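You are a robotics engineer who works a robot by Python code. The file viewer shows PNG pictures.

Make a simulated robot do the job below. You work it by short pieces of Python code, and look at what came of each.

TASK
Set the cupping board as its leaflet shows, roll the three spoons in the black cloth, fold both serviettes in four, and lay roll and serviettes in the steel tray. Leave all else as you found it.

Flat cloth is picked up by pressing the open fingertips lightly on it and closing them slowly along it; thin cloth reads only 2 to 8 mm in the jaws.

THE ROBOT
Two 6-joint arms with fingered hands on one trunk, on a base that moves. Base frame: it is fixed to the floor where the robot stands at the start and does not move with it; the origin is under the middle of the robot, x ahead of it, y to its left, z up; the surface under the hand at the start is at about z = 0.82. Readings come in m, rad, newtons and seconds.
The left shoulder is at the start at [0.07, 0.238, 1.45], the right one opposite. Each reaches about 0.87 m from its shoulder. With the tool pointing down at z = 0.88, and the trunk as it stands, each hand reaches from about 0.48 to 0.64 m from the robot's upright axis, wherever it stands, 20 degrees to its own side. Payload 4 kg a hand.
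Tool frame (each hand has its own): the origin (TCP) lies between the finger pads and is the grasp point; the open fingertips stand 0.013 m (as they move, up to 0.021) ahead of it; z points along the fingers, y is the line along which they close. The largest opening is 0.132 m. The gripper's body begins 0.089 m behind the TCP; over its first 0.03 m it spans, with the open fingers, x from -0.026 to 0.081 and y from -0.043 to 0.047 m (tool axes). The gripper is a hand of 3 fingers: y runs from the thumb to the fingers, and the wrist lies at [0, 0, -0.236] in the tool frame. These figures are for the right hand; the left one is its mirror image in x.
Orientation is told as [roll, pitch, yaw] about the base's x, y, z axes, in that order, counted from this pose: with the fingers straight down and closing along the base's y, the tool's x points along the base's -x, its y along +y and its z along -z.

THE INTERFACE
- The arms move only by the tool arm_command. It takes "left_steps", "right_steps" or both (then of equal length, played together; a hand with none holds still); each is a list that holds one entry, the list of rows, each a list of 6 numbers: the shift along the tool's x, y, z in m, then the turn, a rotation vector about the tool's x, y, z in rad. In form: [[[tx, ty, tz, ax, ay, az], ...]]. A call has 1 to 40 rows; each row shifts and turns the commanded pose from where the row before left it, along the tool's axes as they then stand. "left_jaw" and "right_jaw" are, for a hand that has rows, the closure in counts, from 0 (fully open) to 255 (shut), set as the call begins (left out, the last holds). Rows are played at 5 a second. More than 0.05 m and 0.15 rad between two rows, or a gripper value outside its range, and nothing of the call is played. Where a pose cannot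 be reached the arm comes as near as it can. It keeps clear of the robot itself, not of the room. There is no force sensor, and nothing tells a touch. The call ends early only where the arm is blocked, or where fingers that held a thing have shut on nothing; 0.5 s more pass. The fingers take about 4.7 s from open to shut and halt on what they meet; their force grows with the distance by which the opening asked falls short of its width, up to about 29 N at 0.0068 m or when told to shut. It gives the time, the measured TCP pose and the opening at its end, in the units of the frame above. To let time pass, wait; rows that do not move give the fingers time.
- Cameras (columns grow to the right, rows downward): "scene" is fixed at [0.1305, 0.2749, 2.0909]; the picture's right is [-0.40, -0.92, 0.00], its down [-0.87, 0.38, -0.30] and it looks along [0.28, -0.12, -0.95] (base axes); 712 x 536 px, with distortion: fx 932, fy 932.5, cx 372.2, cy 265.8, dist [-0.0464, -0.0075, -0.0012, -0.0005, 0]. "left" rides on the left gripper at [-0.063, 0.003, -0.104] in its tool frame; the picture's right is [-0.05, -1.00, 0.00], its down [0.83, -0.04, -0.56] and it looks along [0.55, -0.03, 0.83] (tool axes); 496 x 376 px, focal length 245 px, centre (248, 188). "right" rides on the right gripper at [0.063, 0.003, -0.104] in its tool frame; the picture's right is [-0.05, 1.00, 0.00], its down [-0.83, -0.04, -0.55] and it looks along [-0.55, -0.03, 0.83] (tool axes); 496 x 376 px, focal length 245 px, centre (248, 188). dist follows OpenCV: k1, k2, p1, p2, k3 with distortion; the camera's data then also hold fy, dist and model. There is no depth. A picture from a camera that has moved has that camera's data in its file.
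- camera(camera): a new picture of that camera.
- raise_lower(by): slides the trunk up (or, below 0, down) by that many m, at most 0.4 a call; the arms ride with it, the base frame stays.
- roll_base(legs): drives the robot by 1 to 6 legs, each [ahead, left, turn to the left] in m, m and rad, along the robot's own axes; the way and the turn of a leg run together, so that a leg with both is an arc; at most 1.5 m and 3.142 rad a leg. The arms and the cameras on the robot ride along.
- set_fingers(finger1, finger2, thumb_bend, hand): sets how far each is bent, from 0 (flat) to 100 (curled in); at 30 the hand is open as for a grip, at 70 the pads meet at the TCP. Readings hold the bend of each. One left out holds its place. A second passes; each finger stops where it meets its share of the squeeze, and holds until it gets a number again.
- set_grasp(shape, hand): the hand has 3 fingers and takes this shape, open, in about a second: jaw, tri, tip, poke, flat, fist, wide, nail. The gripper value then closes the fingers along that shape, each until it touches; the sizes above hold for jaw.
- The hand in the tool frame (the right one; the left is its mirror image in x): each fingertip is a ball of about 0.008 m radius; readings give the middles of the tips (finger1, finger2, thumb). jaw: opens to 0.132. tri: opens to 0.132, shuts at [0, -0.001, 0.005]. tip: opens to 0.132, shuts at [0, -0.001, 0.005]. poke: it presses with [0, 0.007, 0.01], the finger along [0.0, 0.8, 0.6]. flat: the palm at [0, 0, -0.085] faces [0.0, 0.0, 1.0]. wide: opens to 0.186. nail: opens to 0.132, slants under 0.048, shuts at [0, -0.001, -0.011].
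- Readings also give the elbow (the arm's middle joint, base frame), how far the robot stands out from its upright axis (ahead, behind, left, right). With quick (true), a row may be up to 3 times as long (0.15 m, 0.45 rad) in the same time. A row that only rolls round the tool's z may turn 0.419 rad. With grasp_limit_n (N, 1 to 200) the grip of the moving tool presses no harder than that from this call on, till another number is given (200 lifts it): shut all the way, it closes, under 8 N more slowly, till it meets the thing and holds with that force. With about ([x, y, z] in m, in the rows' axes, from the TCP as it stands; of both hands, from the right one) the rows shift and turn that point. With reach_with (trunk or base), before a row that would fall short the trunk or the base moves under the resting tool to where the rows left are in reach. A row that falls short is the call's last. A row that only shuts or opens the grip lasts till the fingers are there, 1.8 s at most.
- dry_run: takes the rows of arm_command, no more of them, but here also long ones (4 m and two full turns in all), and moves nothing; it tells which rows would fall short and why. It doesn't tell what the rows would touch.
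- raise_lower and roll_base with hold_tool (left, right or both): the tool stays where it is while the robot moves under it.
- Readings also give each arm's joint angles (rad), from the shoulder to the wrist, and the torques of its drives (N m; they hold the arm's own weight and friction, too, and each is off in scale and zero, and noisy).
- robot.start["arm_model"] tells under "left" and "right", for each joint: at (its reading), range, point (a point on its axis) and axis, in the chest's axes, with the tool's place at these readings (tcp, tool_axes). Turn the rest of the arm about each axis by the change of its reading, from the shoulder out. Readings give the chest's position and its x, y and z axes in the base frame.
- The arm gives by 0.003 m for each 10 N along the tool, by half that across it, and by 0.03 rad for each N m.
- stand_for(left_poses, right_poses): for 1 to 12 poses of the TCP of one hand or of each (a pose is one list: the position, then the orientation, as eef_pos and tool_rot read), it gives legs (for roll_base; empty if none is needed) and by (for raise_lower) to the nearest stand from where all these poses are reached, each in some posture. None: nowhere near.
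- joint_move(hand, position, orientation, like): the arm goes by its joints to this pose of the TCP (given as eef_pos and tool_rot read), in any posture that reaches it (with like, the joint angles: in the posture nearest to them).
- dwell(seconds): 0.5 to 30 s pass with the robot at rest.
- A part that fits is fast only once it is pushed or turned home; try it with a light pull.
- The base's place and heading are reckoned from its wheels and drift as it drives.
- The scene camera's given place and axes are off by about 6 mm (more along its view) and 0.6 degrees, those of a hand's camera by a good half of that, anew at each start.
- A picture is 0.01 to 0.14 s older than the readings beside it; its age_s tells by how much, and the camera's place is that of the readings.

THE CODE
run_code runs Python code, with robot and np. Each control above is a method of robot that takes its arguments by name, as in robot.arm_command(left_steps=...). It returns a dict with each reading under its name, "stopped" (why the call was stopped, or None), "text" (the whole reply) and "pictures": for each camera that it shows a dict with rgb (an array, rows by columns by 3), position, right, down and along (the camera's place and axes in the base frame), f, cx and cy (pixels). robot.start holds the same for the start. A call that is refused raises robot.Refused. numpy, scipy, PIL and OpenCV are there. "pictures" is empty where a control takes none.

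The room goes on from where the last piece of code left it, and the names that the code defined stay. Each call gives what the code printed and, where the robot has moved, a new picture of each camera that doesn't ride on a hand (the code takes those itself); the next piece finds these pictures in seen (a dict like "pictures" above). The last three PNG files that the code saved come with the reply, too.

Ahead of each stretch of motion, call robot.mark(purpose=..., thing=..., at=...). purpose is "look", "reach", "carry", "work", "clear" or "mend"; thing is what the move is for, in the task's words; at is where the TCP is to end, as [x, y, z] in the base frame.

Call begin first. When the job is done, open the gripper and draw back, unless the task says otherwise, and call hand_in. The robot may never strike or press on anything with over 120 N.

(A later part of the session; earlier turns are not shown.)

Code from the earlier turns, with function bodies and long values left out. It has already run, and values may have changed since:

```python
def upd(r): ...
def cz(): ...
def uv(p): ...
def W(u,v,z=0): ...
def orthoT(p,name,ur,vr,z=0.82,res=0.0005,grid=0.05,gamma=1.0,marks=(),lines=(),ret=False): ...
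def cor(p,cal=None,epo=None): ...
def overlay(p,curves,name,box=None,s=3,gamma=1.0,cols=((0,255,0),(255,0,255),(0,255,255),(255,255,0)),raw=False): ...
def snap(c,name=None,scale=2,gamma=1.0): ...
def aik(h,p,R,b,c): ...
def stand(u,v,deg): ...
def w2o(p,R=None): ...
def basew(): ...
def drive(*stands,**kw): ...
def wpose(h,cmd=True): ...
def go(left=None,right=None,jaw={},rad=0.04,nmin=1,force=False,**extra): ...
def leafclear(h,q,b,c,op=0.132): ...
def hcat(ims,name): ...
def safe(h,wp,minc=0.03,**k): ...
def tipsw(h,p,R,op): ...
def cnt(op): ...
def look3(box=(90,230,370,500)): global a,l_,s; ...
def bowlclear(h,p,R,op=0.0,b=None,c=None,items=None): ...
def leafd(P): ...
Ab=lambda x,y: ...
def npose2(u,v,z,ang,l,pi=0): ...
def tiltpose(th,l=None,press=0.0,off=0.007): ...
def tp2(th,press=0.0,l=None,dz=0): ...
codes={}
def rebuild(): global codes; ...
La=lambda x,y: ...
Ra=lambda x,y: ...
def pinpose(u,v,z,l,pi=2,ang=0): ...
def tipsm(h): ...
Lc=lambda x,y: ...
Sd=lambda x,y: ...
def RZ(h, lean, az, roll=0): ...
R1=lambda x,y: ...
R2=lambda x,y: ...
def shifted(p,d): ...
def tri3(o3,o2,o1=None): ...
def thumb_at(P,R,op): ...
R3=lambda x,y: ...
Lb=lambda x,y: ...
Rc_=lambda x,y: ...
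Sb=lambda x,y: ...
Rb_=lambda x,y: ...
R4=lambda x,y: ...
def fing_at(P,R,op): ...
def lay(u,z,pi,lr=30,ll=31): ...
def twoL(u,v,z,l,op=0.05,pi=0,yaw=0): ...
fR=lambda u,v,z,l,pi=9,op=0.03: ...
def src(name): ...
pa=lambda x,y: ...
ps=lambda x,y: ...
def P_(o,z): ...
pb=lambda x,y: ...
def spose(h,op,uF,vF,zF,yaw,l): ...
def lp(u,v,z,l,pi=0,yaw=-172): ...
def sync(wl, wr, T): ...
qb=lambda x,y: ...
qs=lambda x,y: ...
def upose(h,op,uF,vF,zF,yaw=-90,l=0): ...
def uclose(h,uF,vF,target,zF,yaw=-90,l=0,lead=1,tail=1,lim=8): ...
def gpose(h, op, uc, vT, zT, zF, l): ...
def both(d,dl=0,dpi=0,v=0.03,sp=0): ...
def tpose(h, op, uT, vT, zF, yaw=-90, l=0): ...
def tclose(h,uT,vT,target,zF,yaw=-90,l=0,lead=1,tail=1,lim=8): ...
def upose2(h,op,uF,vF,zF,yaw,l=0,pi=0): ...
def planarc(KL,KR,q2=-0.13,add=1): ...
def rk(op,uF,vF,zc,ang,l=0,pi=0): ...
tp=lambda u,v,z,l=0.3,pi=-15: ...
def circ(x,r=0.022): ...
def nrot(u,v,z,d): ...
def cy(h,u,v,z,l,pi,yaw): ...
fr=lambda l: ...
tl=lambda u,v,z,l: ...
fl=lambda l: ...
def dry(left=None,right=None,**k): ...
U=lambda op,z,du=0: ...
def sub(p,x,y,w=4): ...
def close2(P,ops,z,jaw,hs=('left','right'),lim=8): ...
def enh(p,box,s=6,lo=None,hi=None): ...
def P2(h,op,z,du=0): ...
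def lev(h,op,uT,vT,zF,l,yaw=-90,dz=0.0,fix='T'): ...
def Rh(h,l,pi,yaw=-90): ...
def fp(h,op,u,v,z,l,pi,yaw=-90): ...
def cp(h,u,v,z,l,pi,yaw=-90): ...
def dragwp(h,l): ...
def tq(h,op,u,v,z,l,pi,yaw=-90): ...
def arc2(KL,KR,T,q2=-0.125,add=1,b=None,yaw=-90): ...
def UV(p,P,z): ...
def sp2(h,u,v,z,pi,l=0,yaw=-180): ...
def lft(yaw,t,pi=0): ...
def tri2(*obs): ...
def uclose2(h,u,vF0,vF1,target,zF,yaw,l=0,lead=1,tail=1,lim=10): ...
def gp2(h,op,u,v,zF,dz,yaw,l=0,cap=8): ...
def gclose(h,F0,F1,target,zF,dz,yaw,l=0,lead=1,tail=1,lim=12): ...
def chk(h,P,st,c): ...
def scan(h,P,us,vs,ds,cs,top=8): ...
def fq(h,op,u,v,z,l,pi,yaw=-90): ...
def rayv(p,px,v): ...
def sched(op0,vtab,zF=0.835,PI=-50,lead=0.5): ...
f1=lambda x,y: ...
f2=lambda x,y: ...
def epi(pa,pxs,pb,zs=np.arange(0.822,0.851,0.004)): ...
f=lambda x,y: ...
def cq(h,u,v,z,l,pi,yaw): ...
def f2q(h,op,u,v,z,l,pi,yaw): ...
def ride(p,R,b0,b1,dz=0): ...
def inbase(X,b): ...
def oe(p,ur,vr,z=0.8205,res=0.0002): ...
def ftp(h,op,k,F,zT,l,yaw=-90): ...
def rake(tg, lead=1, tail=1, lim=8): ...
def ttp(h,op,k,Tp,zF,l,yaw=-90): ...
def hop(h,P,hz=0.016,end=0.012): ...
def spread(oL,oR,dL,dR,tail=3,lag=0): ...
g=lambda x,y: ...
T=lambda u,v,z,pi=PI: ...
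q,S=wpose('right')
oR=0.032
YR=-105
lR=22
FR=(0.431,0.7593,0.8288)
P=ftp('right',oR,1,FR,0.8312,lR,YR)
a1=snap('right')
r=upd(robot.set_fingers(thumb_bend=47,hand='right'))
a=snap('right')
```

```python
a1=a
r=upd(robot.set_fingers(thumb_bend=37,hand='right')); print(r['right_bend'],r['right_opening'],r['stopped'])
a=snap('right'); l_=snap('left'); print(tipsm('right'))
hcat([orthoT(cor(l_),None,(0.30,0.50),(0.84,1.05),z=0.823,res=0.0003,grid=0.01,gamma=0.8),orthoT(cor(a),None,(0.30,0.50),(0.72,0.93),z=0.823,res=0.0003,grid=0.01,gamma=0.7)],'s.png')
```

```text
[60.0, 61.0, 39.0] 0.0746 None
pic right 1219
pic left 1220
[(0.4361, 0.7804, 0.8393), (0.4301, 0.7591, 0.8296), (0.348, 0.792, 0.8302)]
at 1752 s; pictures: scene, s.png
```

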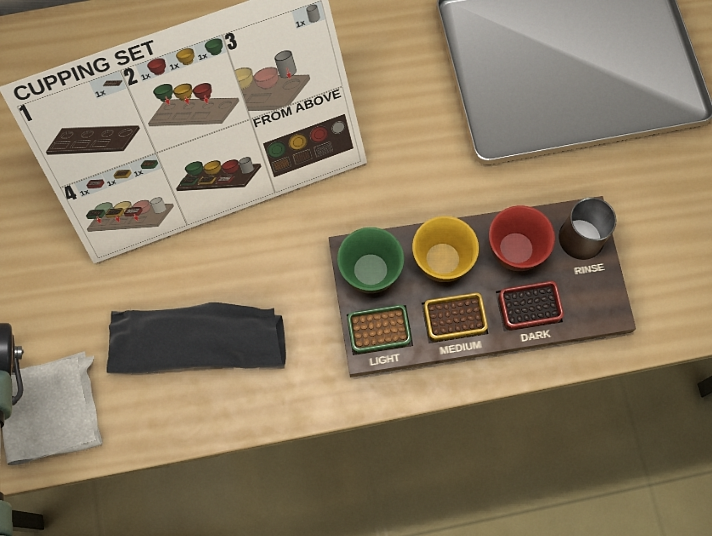

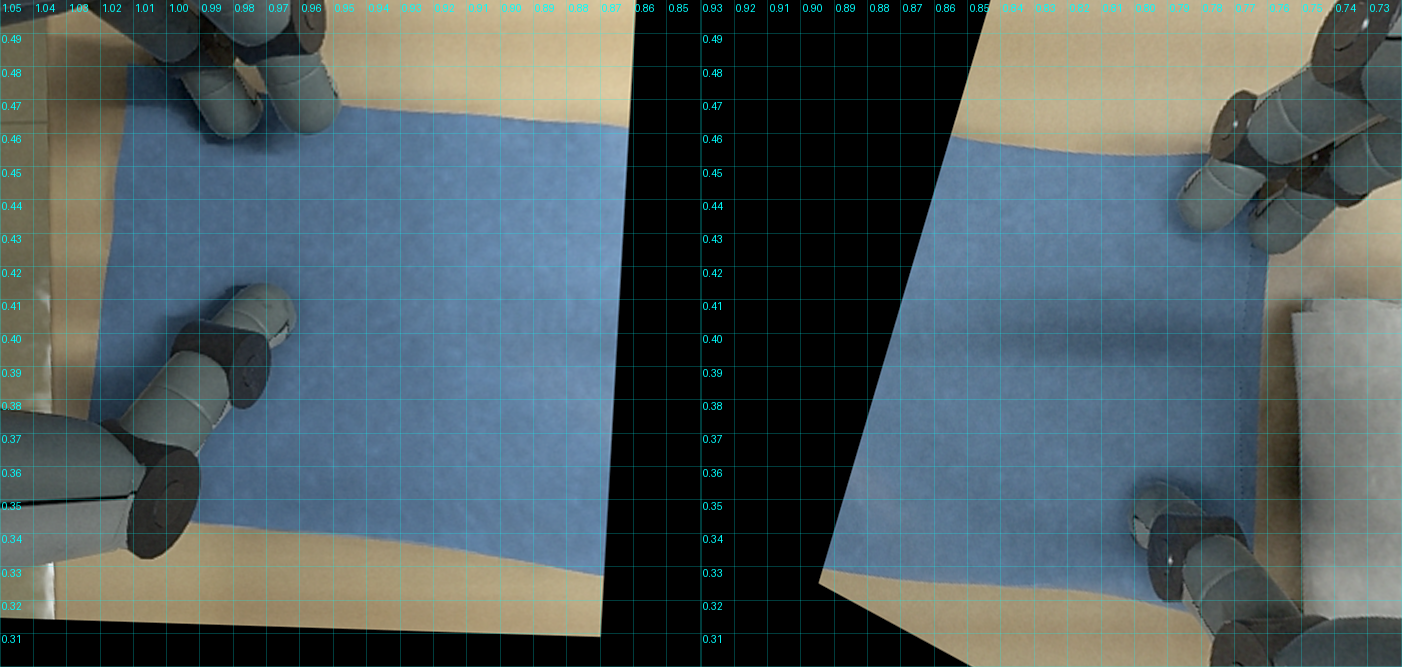

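```python
rebuild()
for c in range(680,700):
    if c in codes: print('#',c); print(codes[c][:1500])
```

```text
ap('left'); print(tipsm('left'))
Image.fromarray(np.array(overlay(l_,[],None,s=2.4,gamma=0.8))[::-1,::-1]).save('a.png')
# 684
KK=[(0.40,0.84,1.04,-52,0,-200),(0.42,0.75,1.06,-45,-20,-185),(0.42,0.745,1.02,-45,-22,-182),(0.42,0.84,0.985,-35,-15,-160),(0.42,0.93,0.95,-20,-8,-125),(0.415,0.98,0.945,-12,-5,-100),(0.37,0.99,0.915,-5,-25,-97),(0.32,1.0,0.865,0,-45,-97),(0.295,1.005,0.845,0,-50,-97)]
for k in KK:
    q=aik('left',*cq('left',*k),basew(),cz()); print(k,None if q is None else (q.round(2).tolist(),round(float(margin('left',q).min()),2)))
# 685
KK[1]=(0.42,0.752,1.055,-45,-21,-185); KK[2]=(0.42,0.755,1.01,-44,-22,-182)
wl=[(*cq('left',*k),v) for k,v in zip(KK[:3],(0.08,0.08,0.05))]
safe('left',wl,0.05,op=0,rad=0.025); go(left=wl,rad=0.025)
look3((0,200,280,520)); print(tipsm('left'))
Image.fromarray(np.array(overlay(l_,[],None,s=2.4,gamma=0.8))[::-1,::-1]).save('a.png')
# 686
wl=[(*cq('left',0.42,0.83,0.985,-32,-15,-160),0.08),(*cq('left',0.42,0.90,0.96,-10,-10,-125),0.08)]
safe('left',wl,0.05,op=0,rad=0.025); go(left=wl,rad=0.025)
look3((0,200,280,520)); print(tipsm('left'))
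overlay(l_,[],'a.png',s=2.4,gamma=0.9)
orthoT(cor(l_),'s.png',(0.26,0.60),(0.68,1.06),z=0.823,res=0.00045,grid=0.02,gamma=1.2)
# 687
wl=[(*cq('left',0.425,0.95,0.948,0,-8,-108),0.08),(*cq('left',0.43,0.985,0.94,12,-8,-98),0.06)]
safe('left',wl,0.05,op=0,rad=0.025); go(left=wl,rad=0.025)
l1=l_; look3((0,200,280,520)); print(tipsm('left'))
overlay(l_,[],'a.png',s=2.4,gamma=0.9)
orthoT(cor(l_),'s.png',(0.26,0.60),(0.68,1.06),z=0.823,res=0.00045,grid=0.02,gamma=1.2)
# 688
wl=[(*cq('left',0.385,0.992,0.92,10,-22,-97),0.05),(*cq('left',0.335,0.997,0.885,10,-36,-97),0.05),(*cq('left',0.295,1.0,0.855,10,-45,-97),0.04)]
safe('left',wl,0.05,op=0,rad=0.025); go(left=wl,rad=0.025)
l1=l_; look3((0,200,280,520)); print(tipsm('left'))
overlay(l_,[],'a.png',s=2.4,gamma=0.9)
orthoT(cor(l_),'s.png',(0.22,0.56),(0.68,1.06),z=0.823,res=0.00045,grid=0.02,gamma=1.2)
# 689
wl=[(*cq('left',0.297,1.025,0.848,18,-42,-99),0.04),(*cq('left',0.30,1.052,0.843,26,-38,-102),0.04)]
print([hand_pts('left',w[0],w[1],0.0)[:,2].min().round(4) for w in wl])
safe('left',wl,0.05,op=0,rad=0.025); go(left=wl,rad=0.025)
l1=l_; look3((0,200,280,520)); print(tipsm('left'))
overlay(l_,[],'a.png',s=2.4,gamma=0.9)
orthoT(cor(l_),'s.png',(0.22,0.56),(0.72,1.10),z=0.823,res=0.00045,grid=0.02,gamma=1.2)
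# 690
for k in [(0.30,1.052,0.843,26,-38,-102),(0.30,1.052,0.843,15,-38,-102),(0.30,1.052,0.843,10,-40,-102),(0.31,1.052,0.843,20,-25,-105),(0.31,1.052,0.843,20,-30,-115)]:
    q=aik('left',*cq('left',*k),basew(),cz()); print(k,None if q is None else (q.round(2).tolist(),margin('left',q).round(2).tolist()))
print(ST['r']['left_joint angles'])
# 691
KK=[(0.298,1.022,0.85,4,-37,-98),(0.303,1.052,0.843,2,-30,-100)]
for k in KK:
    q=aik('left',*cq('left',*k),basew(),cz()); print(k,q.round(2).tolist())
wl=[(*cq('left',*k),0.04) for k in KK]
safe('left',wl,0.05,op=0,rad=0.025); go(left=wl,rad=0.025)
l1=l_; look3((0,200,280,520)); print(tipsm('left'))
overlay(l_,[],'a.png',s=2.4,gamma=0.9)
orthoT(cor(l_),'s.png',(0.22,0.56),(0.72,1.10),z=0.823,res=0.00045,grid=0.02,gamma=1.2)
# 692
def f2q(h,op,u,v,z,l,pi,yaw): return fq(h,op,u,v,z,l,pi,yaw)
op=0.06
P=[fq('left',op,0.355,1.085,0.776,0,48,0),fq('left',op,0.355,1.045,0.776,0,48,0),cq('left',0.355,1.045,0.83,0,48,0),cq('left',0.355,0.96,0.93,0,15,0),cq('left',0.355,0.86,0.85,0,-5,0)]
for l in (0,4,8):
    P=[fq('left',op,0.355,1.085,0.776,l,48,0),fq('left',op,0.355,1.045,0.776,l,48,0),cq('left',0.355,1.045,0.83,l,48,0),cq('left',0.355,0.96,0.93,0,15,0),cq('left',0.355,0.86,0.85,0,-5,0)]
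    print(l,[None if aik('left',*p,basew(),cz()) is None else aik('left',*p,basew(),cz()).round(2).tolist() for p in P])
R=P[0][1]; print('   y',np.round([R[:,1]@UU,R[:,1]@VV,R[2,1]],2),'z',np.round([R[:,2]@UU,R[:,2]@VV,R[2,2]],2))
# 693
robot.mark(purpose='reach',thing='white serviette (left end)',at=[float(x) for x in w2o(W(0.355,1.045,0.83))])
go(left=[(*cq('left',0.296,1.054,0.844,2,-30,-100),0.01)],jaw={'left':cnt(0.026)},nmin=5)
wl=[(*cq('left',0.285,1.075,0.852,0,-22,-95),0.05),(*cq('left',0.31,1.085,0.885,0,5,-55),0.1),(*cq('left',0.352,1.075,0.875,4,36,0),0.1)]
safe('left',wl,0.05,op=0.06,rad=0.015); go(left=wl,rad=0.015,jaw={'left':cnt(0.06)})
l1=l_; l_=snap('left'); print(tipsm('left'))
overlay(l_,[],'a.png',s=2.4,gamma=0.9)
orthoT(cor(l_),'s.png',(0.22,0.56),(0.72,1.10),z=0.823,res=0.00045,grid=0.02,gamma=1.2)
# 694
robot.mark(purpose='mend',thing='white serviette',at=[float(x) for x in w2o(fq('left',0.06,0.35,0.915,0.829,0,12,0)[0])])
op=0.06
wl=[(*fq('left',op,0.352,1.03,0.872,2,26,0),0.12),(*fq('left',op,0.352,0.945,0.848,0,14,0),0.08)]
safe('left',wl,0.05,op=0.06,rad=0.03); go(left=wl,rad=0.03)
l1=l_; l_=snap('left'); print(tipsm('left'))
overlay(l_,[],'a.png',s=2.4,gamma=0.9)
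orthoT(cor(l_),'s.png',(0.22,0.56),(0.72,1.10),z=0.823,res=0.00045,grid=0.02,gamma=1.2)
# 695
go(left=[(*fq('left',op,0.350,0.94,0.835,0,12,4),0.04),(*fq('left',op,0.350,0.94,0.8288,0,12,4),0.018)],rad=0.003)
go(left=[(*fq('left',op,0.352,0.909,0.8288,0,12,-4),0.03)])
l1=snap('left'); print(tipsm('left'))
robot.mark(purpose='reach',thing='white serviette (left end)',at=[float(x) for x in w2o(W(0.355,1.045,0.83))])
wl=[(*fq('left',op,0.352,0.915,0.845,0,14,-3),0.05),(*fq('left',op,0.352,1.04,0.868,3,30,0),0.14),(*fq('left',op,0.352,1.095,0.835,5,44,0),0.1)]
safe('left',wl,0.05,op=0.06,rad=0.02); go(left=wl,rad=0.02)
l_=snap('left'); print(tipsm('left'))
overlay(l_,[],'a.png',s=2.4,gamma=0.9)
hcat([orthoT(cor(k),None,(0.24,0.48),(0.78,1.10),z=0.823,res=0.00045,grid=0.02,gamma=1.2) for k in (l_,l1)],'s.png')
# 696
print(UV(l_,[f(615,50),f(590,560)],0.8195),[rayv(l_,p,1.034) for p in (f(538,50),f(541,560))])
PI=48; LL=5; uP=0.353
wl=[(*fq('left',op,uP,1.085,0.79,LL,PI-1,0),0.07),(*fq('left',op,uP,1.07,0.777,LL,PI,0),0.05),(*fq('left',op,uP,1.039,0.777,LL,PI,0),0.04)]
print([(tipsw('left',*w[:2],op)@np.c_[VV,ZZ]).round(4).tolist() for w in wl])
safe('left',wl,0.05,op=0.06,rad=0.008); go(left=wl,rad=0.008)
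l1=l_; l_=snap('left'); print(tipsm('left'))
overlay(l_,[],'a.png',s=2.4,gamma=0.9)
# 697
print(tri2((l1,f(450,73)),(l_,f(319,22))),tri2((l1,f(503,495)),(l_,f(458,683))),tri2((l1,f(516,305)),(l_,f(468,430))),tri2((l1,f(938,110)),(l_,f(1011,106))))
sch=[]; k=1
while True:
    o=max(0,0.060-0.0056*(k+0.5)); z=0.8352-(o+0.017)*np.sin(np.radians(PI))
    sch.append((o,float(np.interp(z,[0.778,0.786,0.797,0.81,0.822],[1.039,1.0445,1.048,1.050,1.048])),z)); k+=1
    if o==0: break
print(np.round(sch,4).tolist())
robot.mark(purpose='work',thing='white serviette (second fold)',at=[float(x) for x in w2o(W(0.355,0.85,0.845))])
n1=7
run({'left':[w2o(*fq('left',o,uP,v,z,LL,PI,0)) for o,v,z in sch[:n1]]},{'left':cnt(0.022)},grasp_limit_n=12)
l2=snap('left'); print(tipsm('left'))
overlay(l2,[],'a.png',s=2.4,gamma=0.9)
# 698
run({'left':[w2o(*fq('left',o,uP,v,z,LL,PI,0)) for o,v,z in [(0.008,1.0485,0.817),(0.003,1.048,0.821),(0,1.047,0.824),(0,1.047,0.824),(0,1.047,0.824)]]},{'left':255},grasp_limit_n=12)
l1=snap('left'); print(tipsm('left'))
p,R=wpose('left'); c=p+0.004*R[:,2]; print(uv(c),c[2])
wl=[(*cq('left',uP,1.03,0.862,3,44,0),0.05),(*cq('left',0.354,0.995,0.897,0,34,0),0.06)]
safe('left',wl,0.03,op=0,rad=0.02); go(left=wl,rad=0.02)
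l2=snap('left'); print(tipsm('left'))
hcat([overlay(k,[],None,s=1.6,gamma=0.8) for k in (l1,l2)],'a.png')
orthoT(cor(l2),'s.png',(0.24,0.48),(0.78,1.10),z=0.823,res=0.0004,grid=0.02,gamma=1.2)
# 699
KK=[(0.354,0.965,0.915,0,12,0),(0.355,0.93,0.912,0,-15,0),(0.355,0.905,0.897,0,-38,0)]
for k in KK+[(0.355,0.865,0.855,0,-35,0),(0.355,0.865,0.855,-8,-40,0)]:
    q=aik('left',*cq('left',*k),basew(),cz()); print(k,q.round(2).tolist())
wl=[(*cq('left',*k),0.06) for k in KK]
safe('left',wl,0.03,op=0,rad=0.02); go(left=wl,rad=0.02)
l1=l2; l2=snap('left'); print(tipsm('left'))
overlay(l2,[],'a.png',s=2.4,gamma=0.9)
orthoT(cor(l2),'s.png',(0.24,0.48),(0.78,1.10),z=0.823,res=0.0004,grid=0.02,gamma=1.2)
at 1752 s; pictures: none, as the robot has not moved
```

```python
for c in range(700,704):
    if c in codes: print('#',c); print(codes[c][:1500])
src('drive'); src('stand'); src('colclear')
op=0.06; uP=0.385
P=[fq('left',op,uP,0.93,0.8288,0,12,6),fq('left',op,uP,0.985,0.8288,0,12,0),fq('left',op,uP,1.095,0.835,5,44,0),fq('left',op,uP,1.07,0.777,5,48,0),fq('left',op,uP,1.039,0.777,5,48,0),cq('left',uP,1.03,0.862,3,44,0),cq('left',uP,0.965,0.915,0,12,0),cq('left',uP,0.905,0.897,0,-38,0),cq('left',uP,0.85,0.853,0,-31,0),cq('left',uP,0.79,0.845,0,-12,0)]
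for st in [(-0.10,0.76,-28),(-0.07,0.76,-28),(-0.06,0.78,-28),(-0.06,0.80,-32),(-0.06,0.74,-20)]:
    print(st,chk('left',P,st,cz()))
```

```text
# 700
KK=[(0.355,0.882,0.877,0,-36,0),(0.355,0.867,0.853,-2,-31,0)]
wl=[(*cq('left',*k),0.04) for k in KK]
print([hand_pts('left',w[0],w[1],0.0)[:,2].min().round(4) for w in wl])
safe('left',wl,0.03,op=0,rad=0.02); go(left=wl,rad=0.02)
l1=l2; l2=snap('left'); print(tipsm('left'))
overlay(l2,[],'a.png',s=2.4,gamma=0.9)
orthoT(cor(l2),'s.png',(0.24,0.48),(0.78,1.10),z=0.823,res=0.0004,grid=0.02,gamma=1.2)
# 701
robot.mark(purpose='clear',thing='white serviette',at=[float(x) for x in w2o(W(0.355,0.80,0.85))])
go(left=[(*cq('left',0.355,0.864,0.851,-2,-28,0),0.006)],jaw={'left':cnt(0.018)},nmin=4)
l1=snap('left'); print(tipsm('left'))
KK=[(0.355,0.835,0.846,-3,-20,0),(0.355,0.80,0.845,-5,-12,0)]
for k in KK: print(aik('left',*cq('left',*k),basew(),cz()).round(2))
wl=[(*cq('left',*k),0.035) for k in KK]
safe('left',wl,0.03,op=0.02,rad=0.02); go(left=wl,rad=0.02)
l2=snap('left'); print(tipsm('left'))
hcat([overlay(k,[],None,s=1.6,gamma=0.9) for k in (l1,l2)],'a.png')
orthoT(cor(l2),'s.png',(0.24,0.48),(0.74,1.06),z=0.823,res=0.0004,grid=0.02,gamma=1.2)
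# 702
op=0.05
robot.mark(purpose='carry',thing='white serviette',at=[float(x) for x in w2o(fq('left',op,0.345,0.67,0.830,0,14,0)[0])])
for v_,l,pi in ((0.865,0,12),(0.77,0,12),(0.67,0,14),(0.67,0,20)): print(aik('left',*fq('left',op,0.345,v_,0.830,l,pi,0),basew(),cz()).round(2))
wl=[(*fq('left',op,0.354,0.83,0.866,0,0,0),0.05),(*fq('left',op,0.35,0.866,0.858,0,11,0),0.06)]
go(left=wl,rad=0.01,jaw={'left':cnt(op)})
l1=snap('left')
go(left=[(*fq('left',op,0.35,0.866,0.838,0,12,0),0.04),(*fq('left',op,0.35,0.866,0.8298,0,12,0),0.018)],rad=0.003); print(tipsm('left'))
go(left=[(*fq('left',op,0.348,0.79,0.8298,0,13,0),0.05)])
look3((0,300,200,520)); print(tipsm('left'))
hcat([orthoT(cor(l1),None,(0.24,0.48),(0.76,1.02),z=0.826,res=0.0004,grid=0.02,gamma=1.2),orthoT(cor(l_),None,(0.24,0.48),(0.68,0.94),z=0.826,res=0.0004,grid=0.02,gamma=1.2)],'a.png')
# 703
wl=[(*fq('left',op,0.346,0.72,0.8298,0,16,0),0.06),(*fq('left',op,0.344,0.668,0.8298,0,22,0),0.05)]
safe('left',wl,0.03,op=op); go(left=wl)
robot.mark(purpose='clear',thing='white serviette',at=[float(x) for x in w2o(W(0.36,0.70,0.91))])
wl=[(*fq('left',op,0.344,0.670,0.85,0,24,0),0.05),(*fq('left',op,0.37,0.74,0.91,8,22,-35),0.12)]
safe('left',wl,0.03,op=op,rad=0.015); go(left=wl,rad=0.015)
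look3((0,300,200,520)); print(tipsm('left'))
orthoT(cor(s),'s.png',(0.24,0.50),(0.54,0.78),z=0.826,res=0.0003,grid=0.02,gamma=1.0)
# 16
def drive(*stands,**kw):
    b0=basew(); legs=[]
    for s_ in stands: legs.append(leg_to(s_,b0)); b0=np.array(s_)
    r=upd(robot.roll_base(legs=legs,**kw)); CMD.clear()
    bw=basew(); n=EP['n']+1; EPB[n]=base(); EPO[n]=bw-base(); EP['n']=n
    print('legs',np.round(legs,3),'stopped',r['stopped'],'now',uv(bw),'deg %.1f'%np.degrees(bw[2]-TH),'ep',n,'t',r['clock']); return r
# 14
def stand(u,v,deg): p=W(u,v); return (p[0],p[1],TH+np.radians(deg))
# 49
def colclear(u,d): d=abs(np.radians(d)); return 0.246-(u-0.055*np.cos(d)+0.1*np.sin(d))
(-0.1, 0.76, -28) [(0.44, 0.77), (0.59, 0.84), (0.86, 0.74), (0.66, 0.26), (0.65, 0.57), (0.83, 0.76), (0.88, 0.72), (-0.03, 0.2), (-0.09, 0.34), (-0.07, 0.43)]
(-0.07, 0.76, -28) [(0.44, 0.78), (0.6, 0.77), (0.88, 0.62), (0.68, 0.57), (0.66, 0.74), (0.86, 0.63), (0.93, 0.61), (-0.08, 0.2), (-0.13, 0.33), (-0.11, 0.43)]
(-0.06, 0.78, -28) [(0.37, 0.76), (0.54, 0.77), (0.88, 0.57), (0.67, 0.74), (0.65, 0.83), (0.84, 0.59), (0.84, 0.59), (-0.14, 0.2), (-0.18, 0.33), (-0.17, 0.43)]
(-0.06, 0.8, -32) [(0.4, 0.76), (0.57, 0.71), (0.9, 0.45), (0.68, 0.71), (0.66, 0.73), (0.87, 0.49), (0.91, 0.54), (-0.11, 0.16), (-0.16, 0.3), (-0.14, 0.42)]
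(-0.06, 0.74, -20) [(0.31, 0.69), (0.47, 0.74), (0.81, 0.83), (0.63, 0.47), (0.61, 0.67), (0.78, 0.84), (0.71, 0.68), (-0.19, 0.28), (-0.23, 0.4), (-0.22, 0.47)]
at 1752 s; pictures: none, as the robot has not moved
```

```python
stF=stand(-0.08,0.76,-28)
p,R=wpose('left'); q,S=wpose('right')
PL=cp('left',0.42,0.99,0.895,35,0,-88); PR=cp('right',0.39,0.73,0.95,5,-5,-92)
for t in np.linspace(0,1,6):
    b=basew()*(1-t)+np.array(stF)*t; st=ride(*PR,basew(),b); qq=aik('right',*st,b,cz())
    print(aik('left',*PL,b,cz()).round(2),uv(st[0]).round(3),leafclear('right',qq,b,cz(),0.08),round(float(bowlclear('right',*st,0.08)),3) if np.isscalar(bowlclear('right',*st,0.08)) else bowlclear('right',*st,0.08))
robot.mark(purpose='reach',thing='blue serviette (second fold)',at=[float(x) for x in w2o(W(0.40,0.93,0.84))])
wl=[(p+np.array([0,0,0.02]),R,0.05),(*PL,0.08)]; wr=[(q+np.array([0,0,0.025]),S,0.06),(*PR,0.13)]
safe('left',wl,0.03,op=0.06,rad=0.01); safe('right',wr,0.03,op=0.08,rad=0.01)
go(left=wl,right=wr,rad=0.01,jaw={'left':cnt(0.06),'right':cnt(0.06)})
look3((0,230,280,520))
hcat([orthoT(cor(l_),None,(0.30,0.50),(0.84,1.05),z=0.823,res=0.0003,grid=0.01,gamma=0.8),orthoT(cor(a),None,(0.30,0.50),(0.72,0.93),z=0.823,res=0.0003,grid=0.01,gamma=0.7)],'s.png')
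```

```text
[ 0.21 -0.13  0.    1.25  0.49 -1.45  0.  ] [0.39 0.73] (0.171, 'f1') (0.44, 'hand')
[ 0.14  0.06  0.    1.36  0.67 -1.45  0.05] [0.362 0.649] (0.159, 'f1') (0.36, 'f1')
[ 0.05  0.27  0.    1.42  0.88 -1.39  0.1 ] [0.331 0.571] (0.19, 'f1') (0.285, 'f1')
[-0.08  0.5   0.    1.46  1.12 -1.27  0.12] [0.296 0.496] (0.235, 'f1') (0.222, 'f1')
Traceback (most recent call last):
  File "code331", line 6, in bowlclear
    for k,(A,B,r) in caps(h,q,b,c,op).items():
                     ~~~~^^^^^^^^^^^^
  File "code53", line 4, in caps
    C_=_caps(h,q,b,c,op); wr,e17,_=C_['fore1']; f=(e17-wr)/0.17; el=C_['elbow'][0]
  File "code22", line 7, in caps
    p,R,pts,axs=fk(h,q,True); Q=Rz(b[2]); T=lambda X:Q@(X+[0.0036,0,0])+np.array([b[0],b[1],c])
                ~~^^^^^^^^^^
  File "code4", line 21, in fk
    Ri=rod(m['ax'][i],q[i]-m['at'][i]); ti=m['pt'][i]-Ri@m['pt'][i]
                      ~^^^
TypeError: 'NoneType' object is not subscriptable
at 1752 s; pictures: none, as the robot has not moved
```

```python
b=np.array(stF); print(aik('left',*PL,b,cz()).round(2),uv(ride(*PR,basew(),b)[0]))
robot.mark(purpose='reach',thing='blue serviette (second fold)',at=[float(x) for x in w2o(W(0.40,0.93,0.84))])
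wl=[(p+np.array([0,0,0.02]),R,0.05),(*PL,0.08)]; wr=[(q+np.array([0,0,0.025]),S,0.06),(*PR,0.13)]
safe('left',wl,0.03,op=0.06,rad=0.01); safe('right',wr,0.03,op=0.08,rad=0.01)
go(left=wl,right=wr,rad=0.01,jaw={'left':cnt(0.06),'right':cnt(0.06)})
l0=snap('left'); a0=snap('right')
hcat([orthoT(cor(l0),None,(0.30,0.50),(0.84,1.05),z=0.823,res=0.0003,grid=0.01,gamma=0.8),orthoT(cor(a0),None,(0.30,0.50),(0.70,0.91),z=0.823,res=0.0003,grid=0.01,gamma=0.7)],'b.png')
drive(stF,hold_tool='left')
look3((0,230,280,520))
orthoT(cor(l_),'s.png',(0.30,0.50),(0.84,1.05),z=0.823,res=0.0003,grid=0.01,gamma=0.8)
```

```text
[-0.47  0.93  0.    1.41  1.74 -0.92 -0.06] [0.2148 0.3556]
left rows 6 margin 0.04 leaflet (0.353, 'f1', [0.434, 0.975])
right rows 7 margin 0.18 leaflet (0.144, 'f1', [0.41, 0.775])
  left at [0.5697 0.9349 0.8981] err mm [-1.1 -0.8 -0.2] deg 0.23 open 0.0601 bend [52.0, 52.0, 52.0] cz 1.4559
  right at [0.5023 0.6797 0.9536] err mm [-1.  -0.4 -0.4] deg 0.21 open 0.0603 bend [52.0, 52.0, 52.0] cz 1.4559
pic left 1221
pic right 1222
legs [[ 0.027 -0.187 -0.493]] stopped None now [-0.0797  0.7571] deg -27.6 ep 52 t 1758.7
pic right 1223
pic left 1224
pic scene 1225
at 1759 s; pictures: scene, b.png, a.png, s.png
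```

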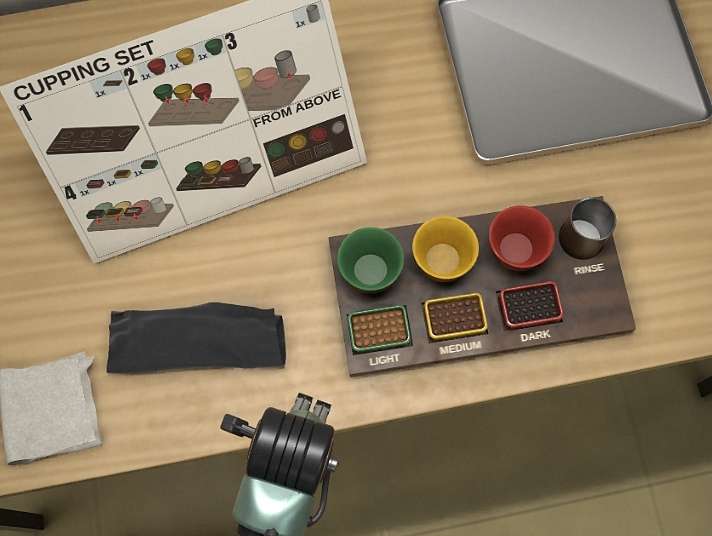

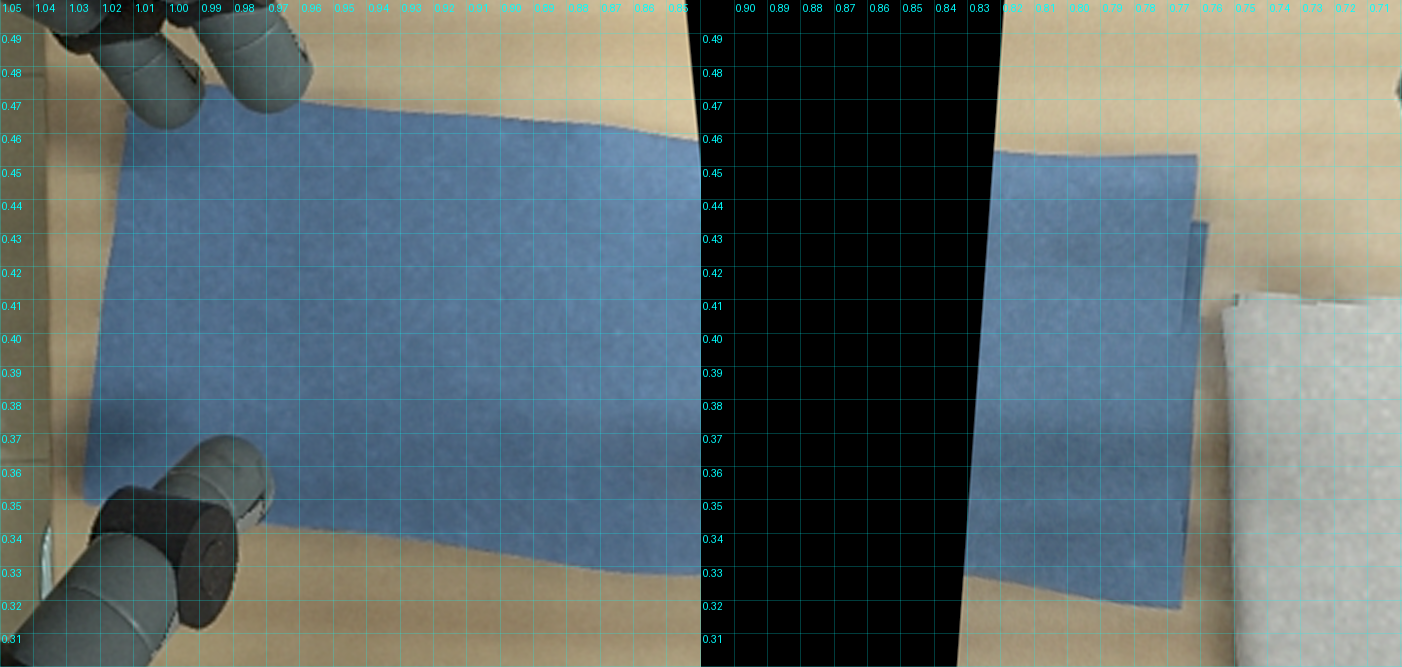

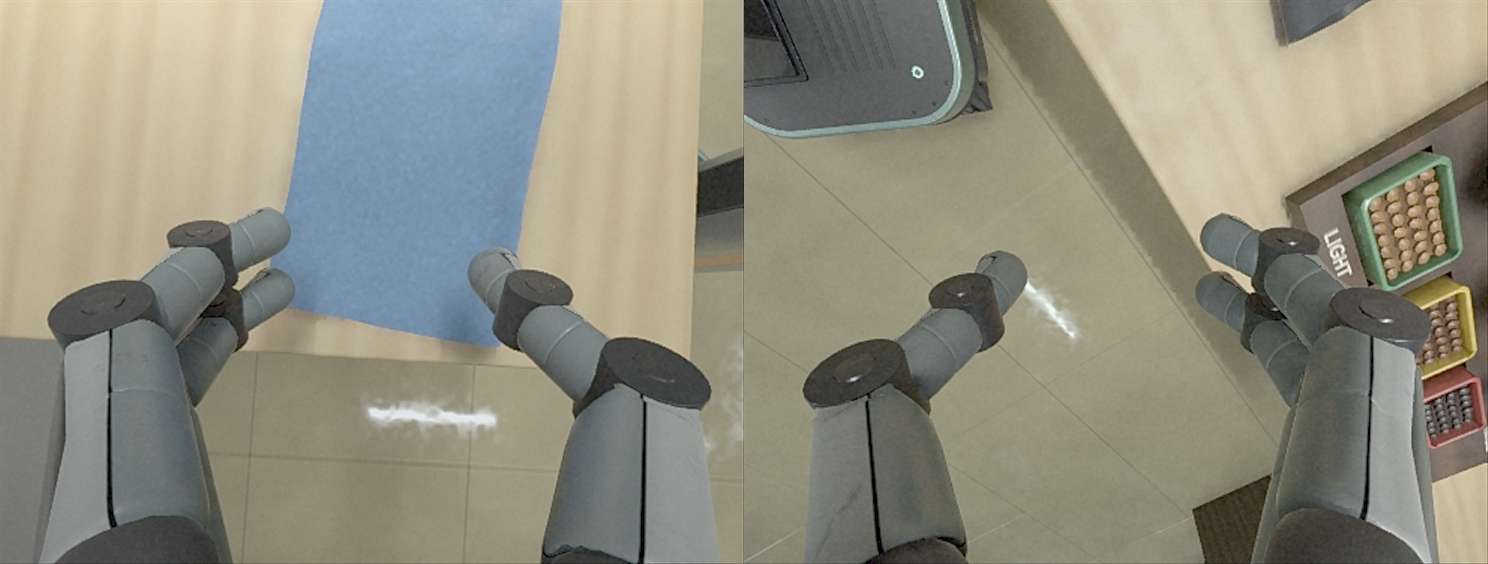

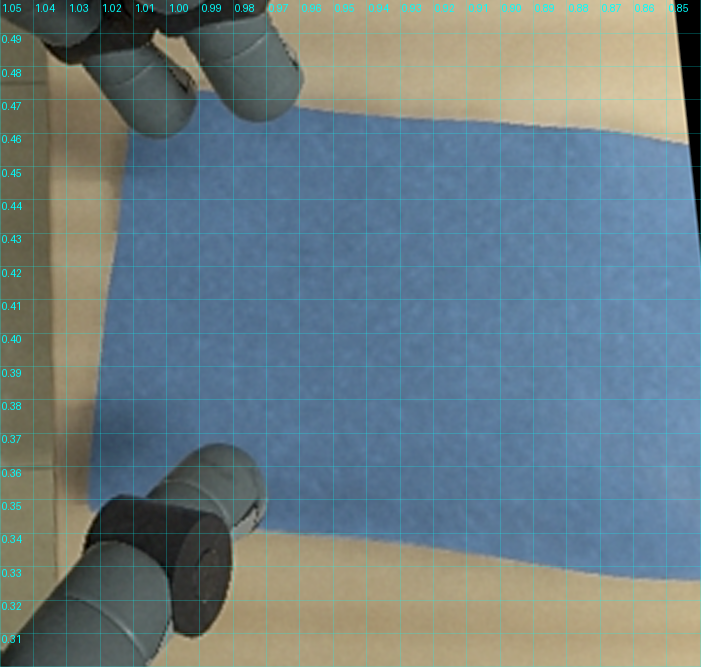

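```python
op=0.06
robot.mark(purpose='work',thing='blue serviette (left end over the table end)',at=[float(x) for x in w2o(fq('left',op,0.392,0.975,0.829,0,12,3.5)[0])])
wl=[(*fq('left',op,0.42,0.965,0.885,15,8,-45),0.1),(*fq('left',op,0.398,0.926,0.85,0,12,-3.5),0.08),(*fq('left',op,0.398,0.925,0.836,0,12,-3.5),0.04),(*fq('left',op,0.398,0.925,0.8290,0,12,-3.5),0.018)]
safe('left',wl,0.05,op=op,rad=0.01); go(left=wl,rad=0.01)
l0=snap('left'); print(tipsm('left'))
go(left=[(*fq('left',op,0.391,0.975,0.8290,0,12,3.5),0.035)])
l1=snap('left'); print(tipsm('left'))
hcat([orthoT(cor(k),None,(0.28,0.50),(0.78,1.10),z=0.823,res=0.00045,grid=0.02,gamma=0.9) for k in (l0,l1)],'s.png')
overlay(l1,[],'a.png',s=2.4,gamma=0.9)
```

```text
left rows 17 margin 0.60 leaflet (0.274, 'f2', [0.396, 0.889])
  left at [0.5323 0.8366 0.8431] err mm [ 0.1 -0.2  1.3] deg 0.31 open 0.0601 bend [52.0, 52.0, 52.0] cz 1.456
pic left 1226
[(0.4099, 0.9238, 0.8299), (0.3868, 0.9256, 0.8307), (0.394, 0.8501, 0.8473)]
  left at [0.5363 0.8859 0.8432] err mm [-0.5 -0.8  1.4] deg 0.34 open 0.0609 bend [51.0, 51.0, 52.0] cz 1.4559
pic left 1227
[(0.4022, 0.9763, 0.83), (0.3779, 0.9741, 0.8308), (0.3958, 0.8995, 0.8471)]
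at 1765 s; pictures: scene, s.png, a.png
```

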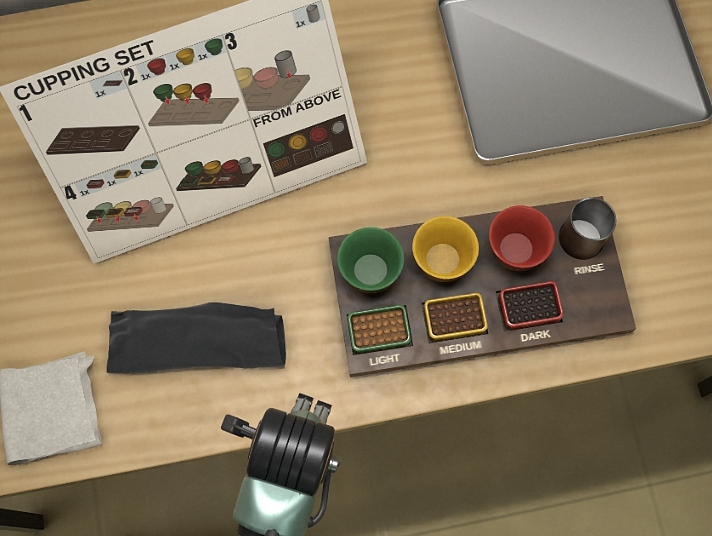

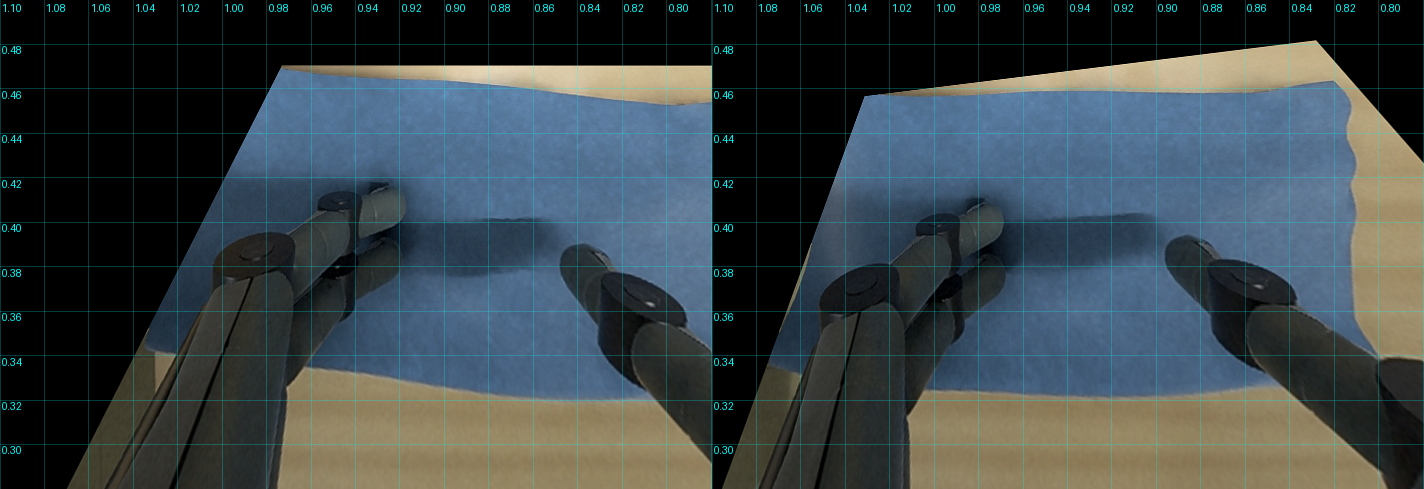

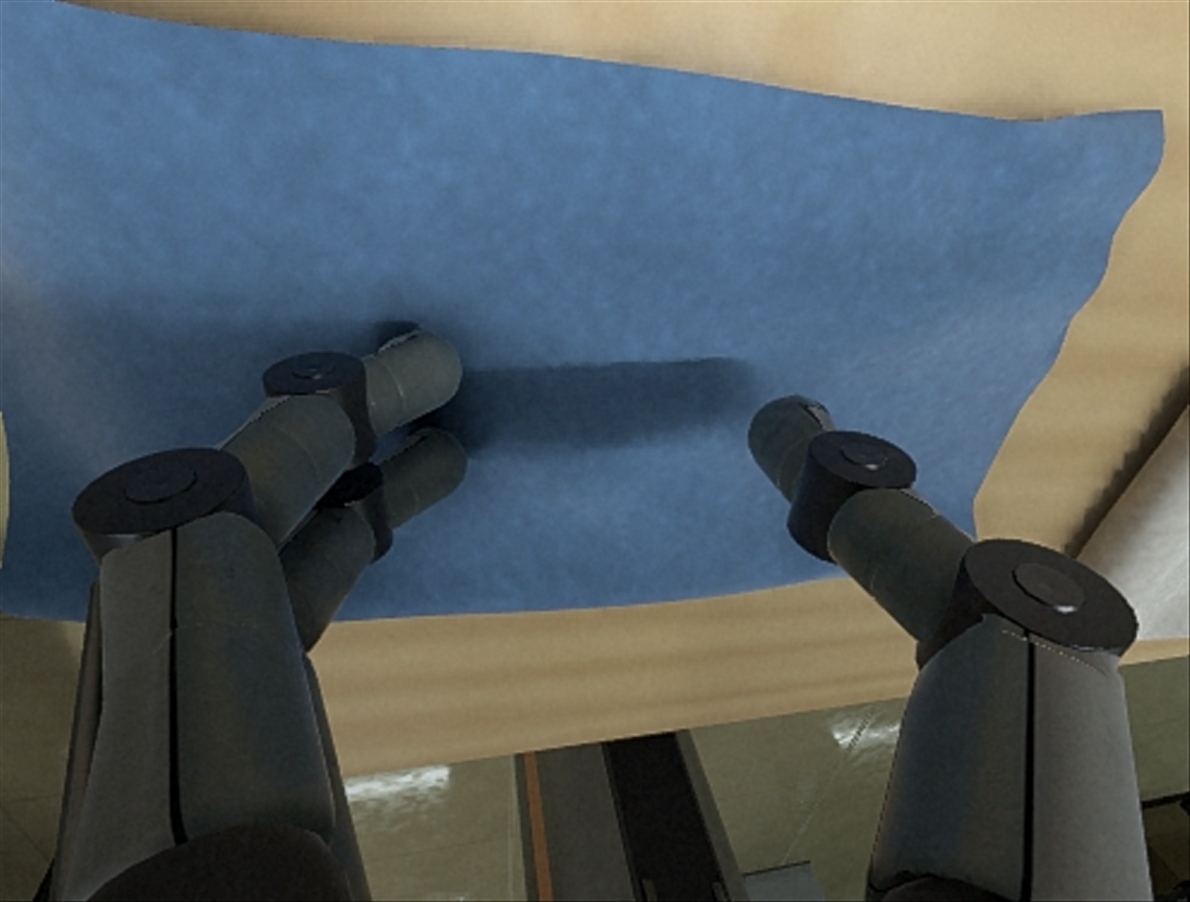

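```python
uP=0.388
robot.mark(purpose='reach',thing='blue serviette (left end)',at=[float(x) for x in w2o(W(uP,1.045,0.83))])
wl=[(*fq('left',op,0.391,0.977,0.847,0,14,3),0.05),(*fq('left',op,uP,1.05,0.868,3,30,0),0.12),(*fq('left',op,uP,1.097,0.835,5,44,0),0.1)]
safe('left',wl,0.05,op=0.06,rad=0.02); go(left=wl,rad=0.02)
l_=snap('left'); print(tipsm('left'))
overlay(l_,[],'a.png',s=2.4,gamma=0.8)
orthoT(cor(l_),'s.png',(0.28,0.50),(0.78,1.10),z=0.823,res=0.0003,grid=0.02,gamma=0.9)
```

```text
left rows 9 margin 0.51 leaflet (0.317, 'f2', [0.393, 0.94])
  left at [0.5494 1.0201 0.8653] err mm [-1.  -0.2  0.3] deg 0.28 open 0.0607 bend [52.0, 52.0, 52.0] cz 1.4559
pic left 1228
[(0.3988, 1.0965, 0.8362), (0.3745, 1.0961, 0.8342), (0.3875, 1.0423, 0.8895)]
at 1768 s; pictures: scene, a.png, s.png
```

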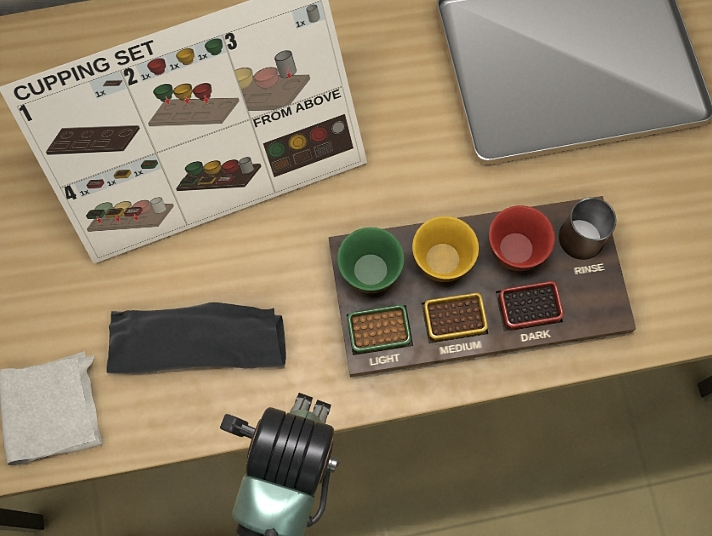

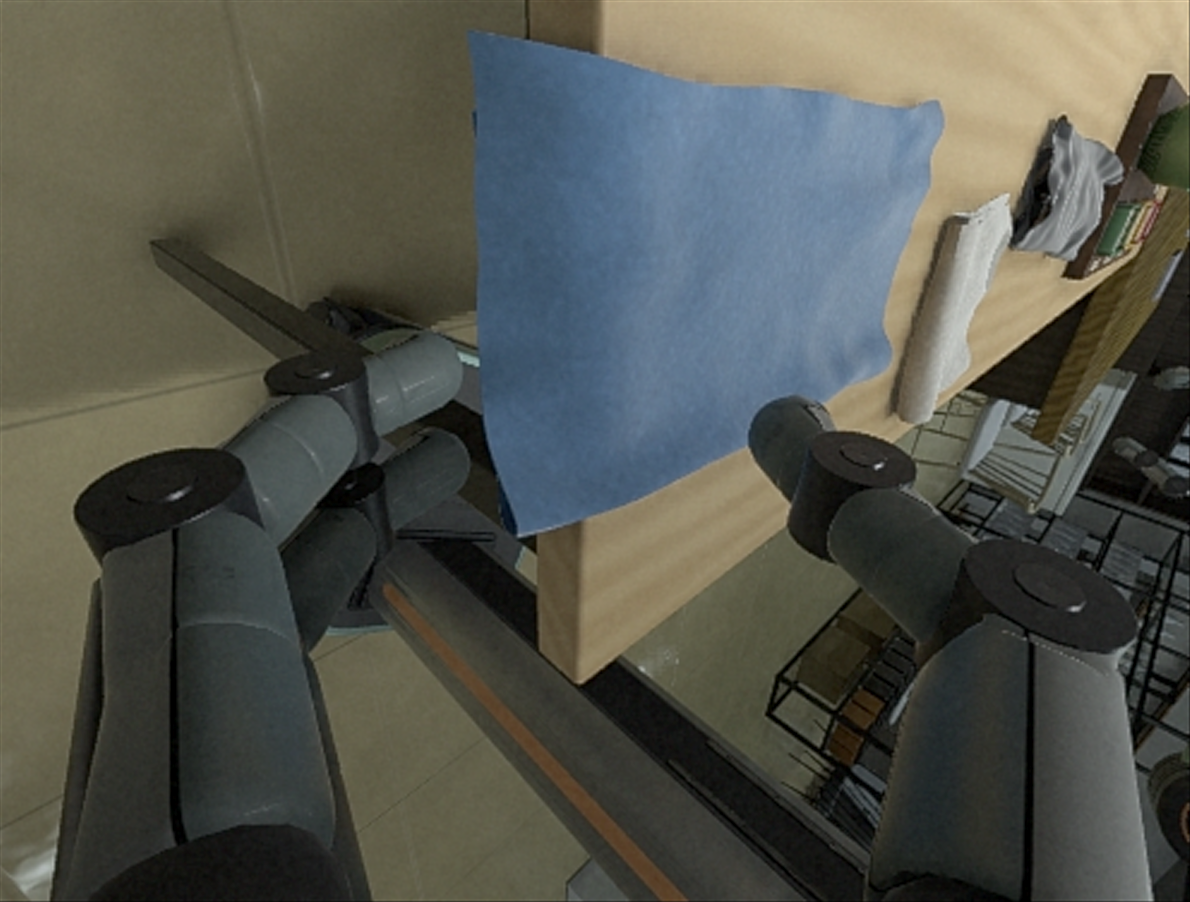

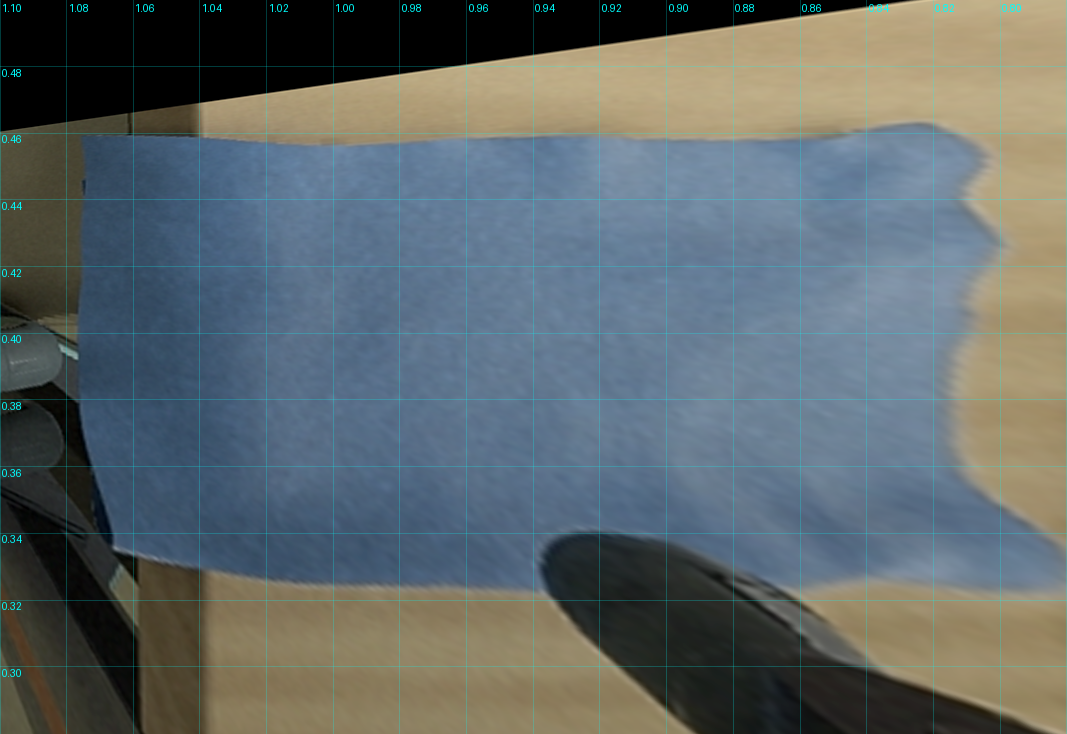

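```python
print(UV(l_,[f(603,20),f(582,600)],0.8195),[rayv(l_,p,1.034) for p in (f(527,20),f(538,600))])
PI=48; LL=5
wl=[(*fq('left',op,uP,1.087,0.79,LL,PI-1,0),0.07),(*fq('left',op,uP,1.072,0.777,LL,PI,0),0.05),(*fq('left',op,uP,1.040,0.777,LL,PI,0),0.04)]
safe('left',wl,0.05,op=0.06,rad=0.008); go(left=wl,rad=0.008)
l1=l_; l_=snap('left'); print(tipsm('left'))
overlay(l_,[],'a.png',s=2.4,gamma=0.8)
```

```text
[(0.466, 1.036), (0.288, 1.034)] [(0.4683, 1.034, 0.7889), (0.2699, 1.034, 0.794)]
left rows 10 margin 0.48 leaflet (0.404, 'f2', [0.388, 1.018])
  left at [0.5415 0.9657 0.8088] err mm [-1.  -0.3  0.2] deg 0.22 open 0.0607 bend [52.0, 52.0, 52.0] cz 1.4559
pic left 1229
[(0.3987, 1.0397, 0.7783), (0.3745, 1.0391, 0.7763), (0.3875, 0.9889, 0.8348)]
at 1770 s; pictures: scene, a.png
```

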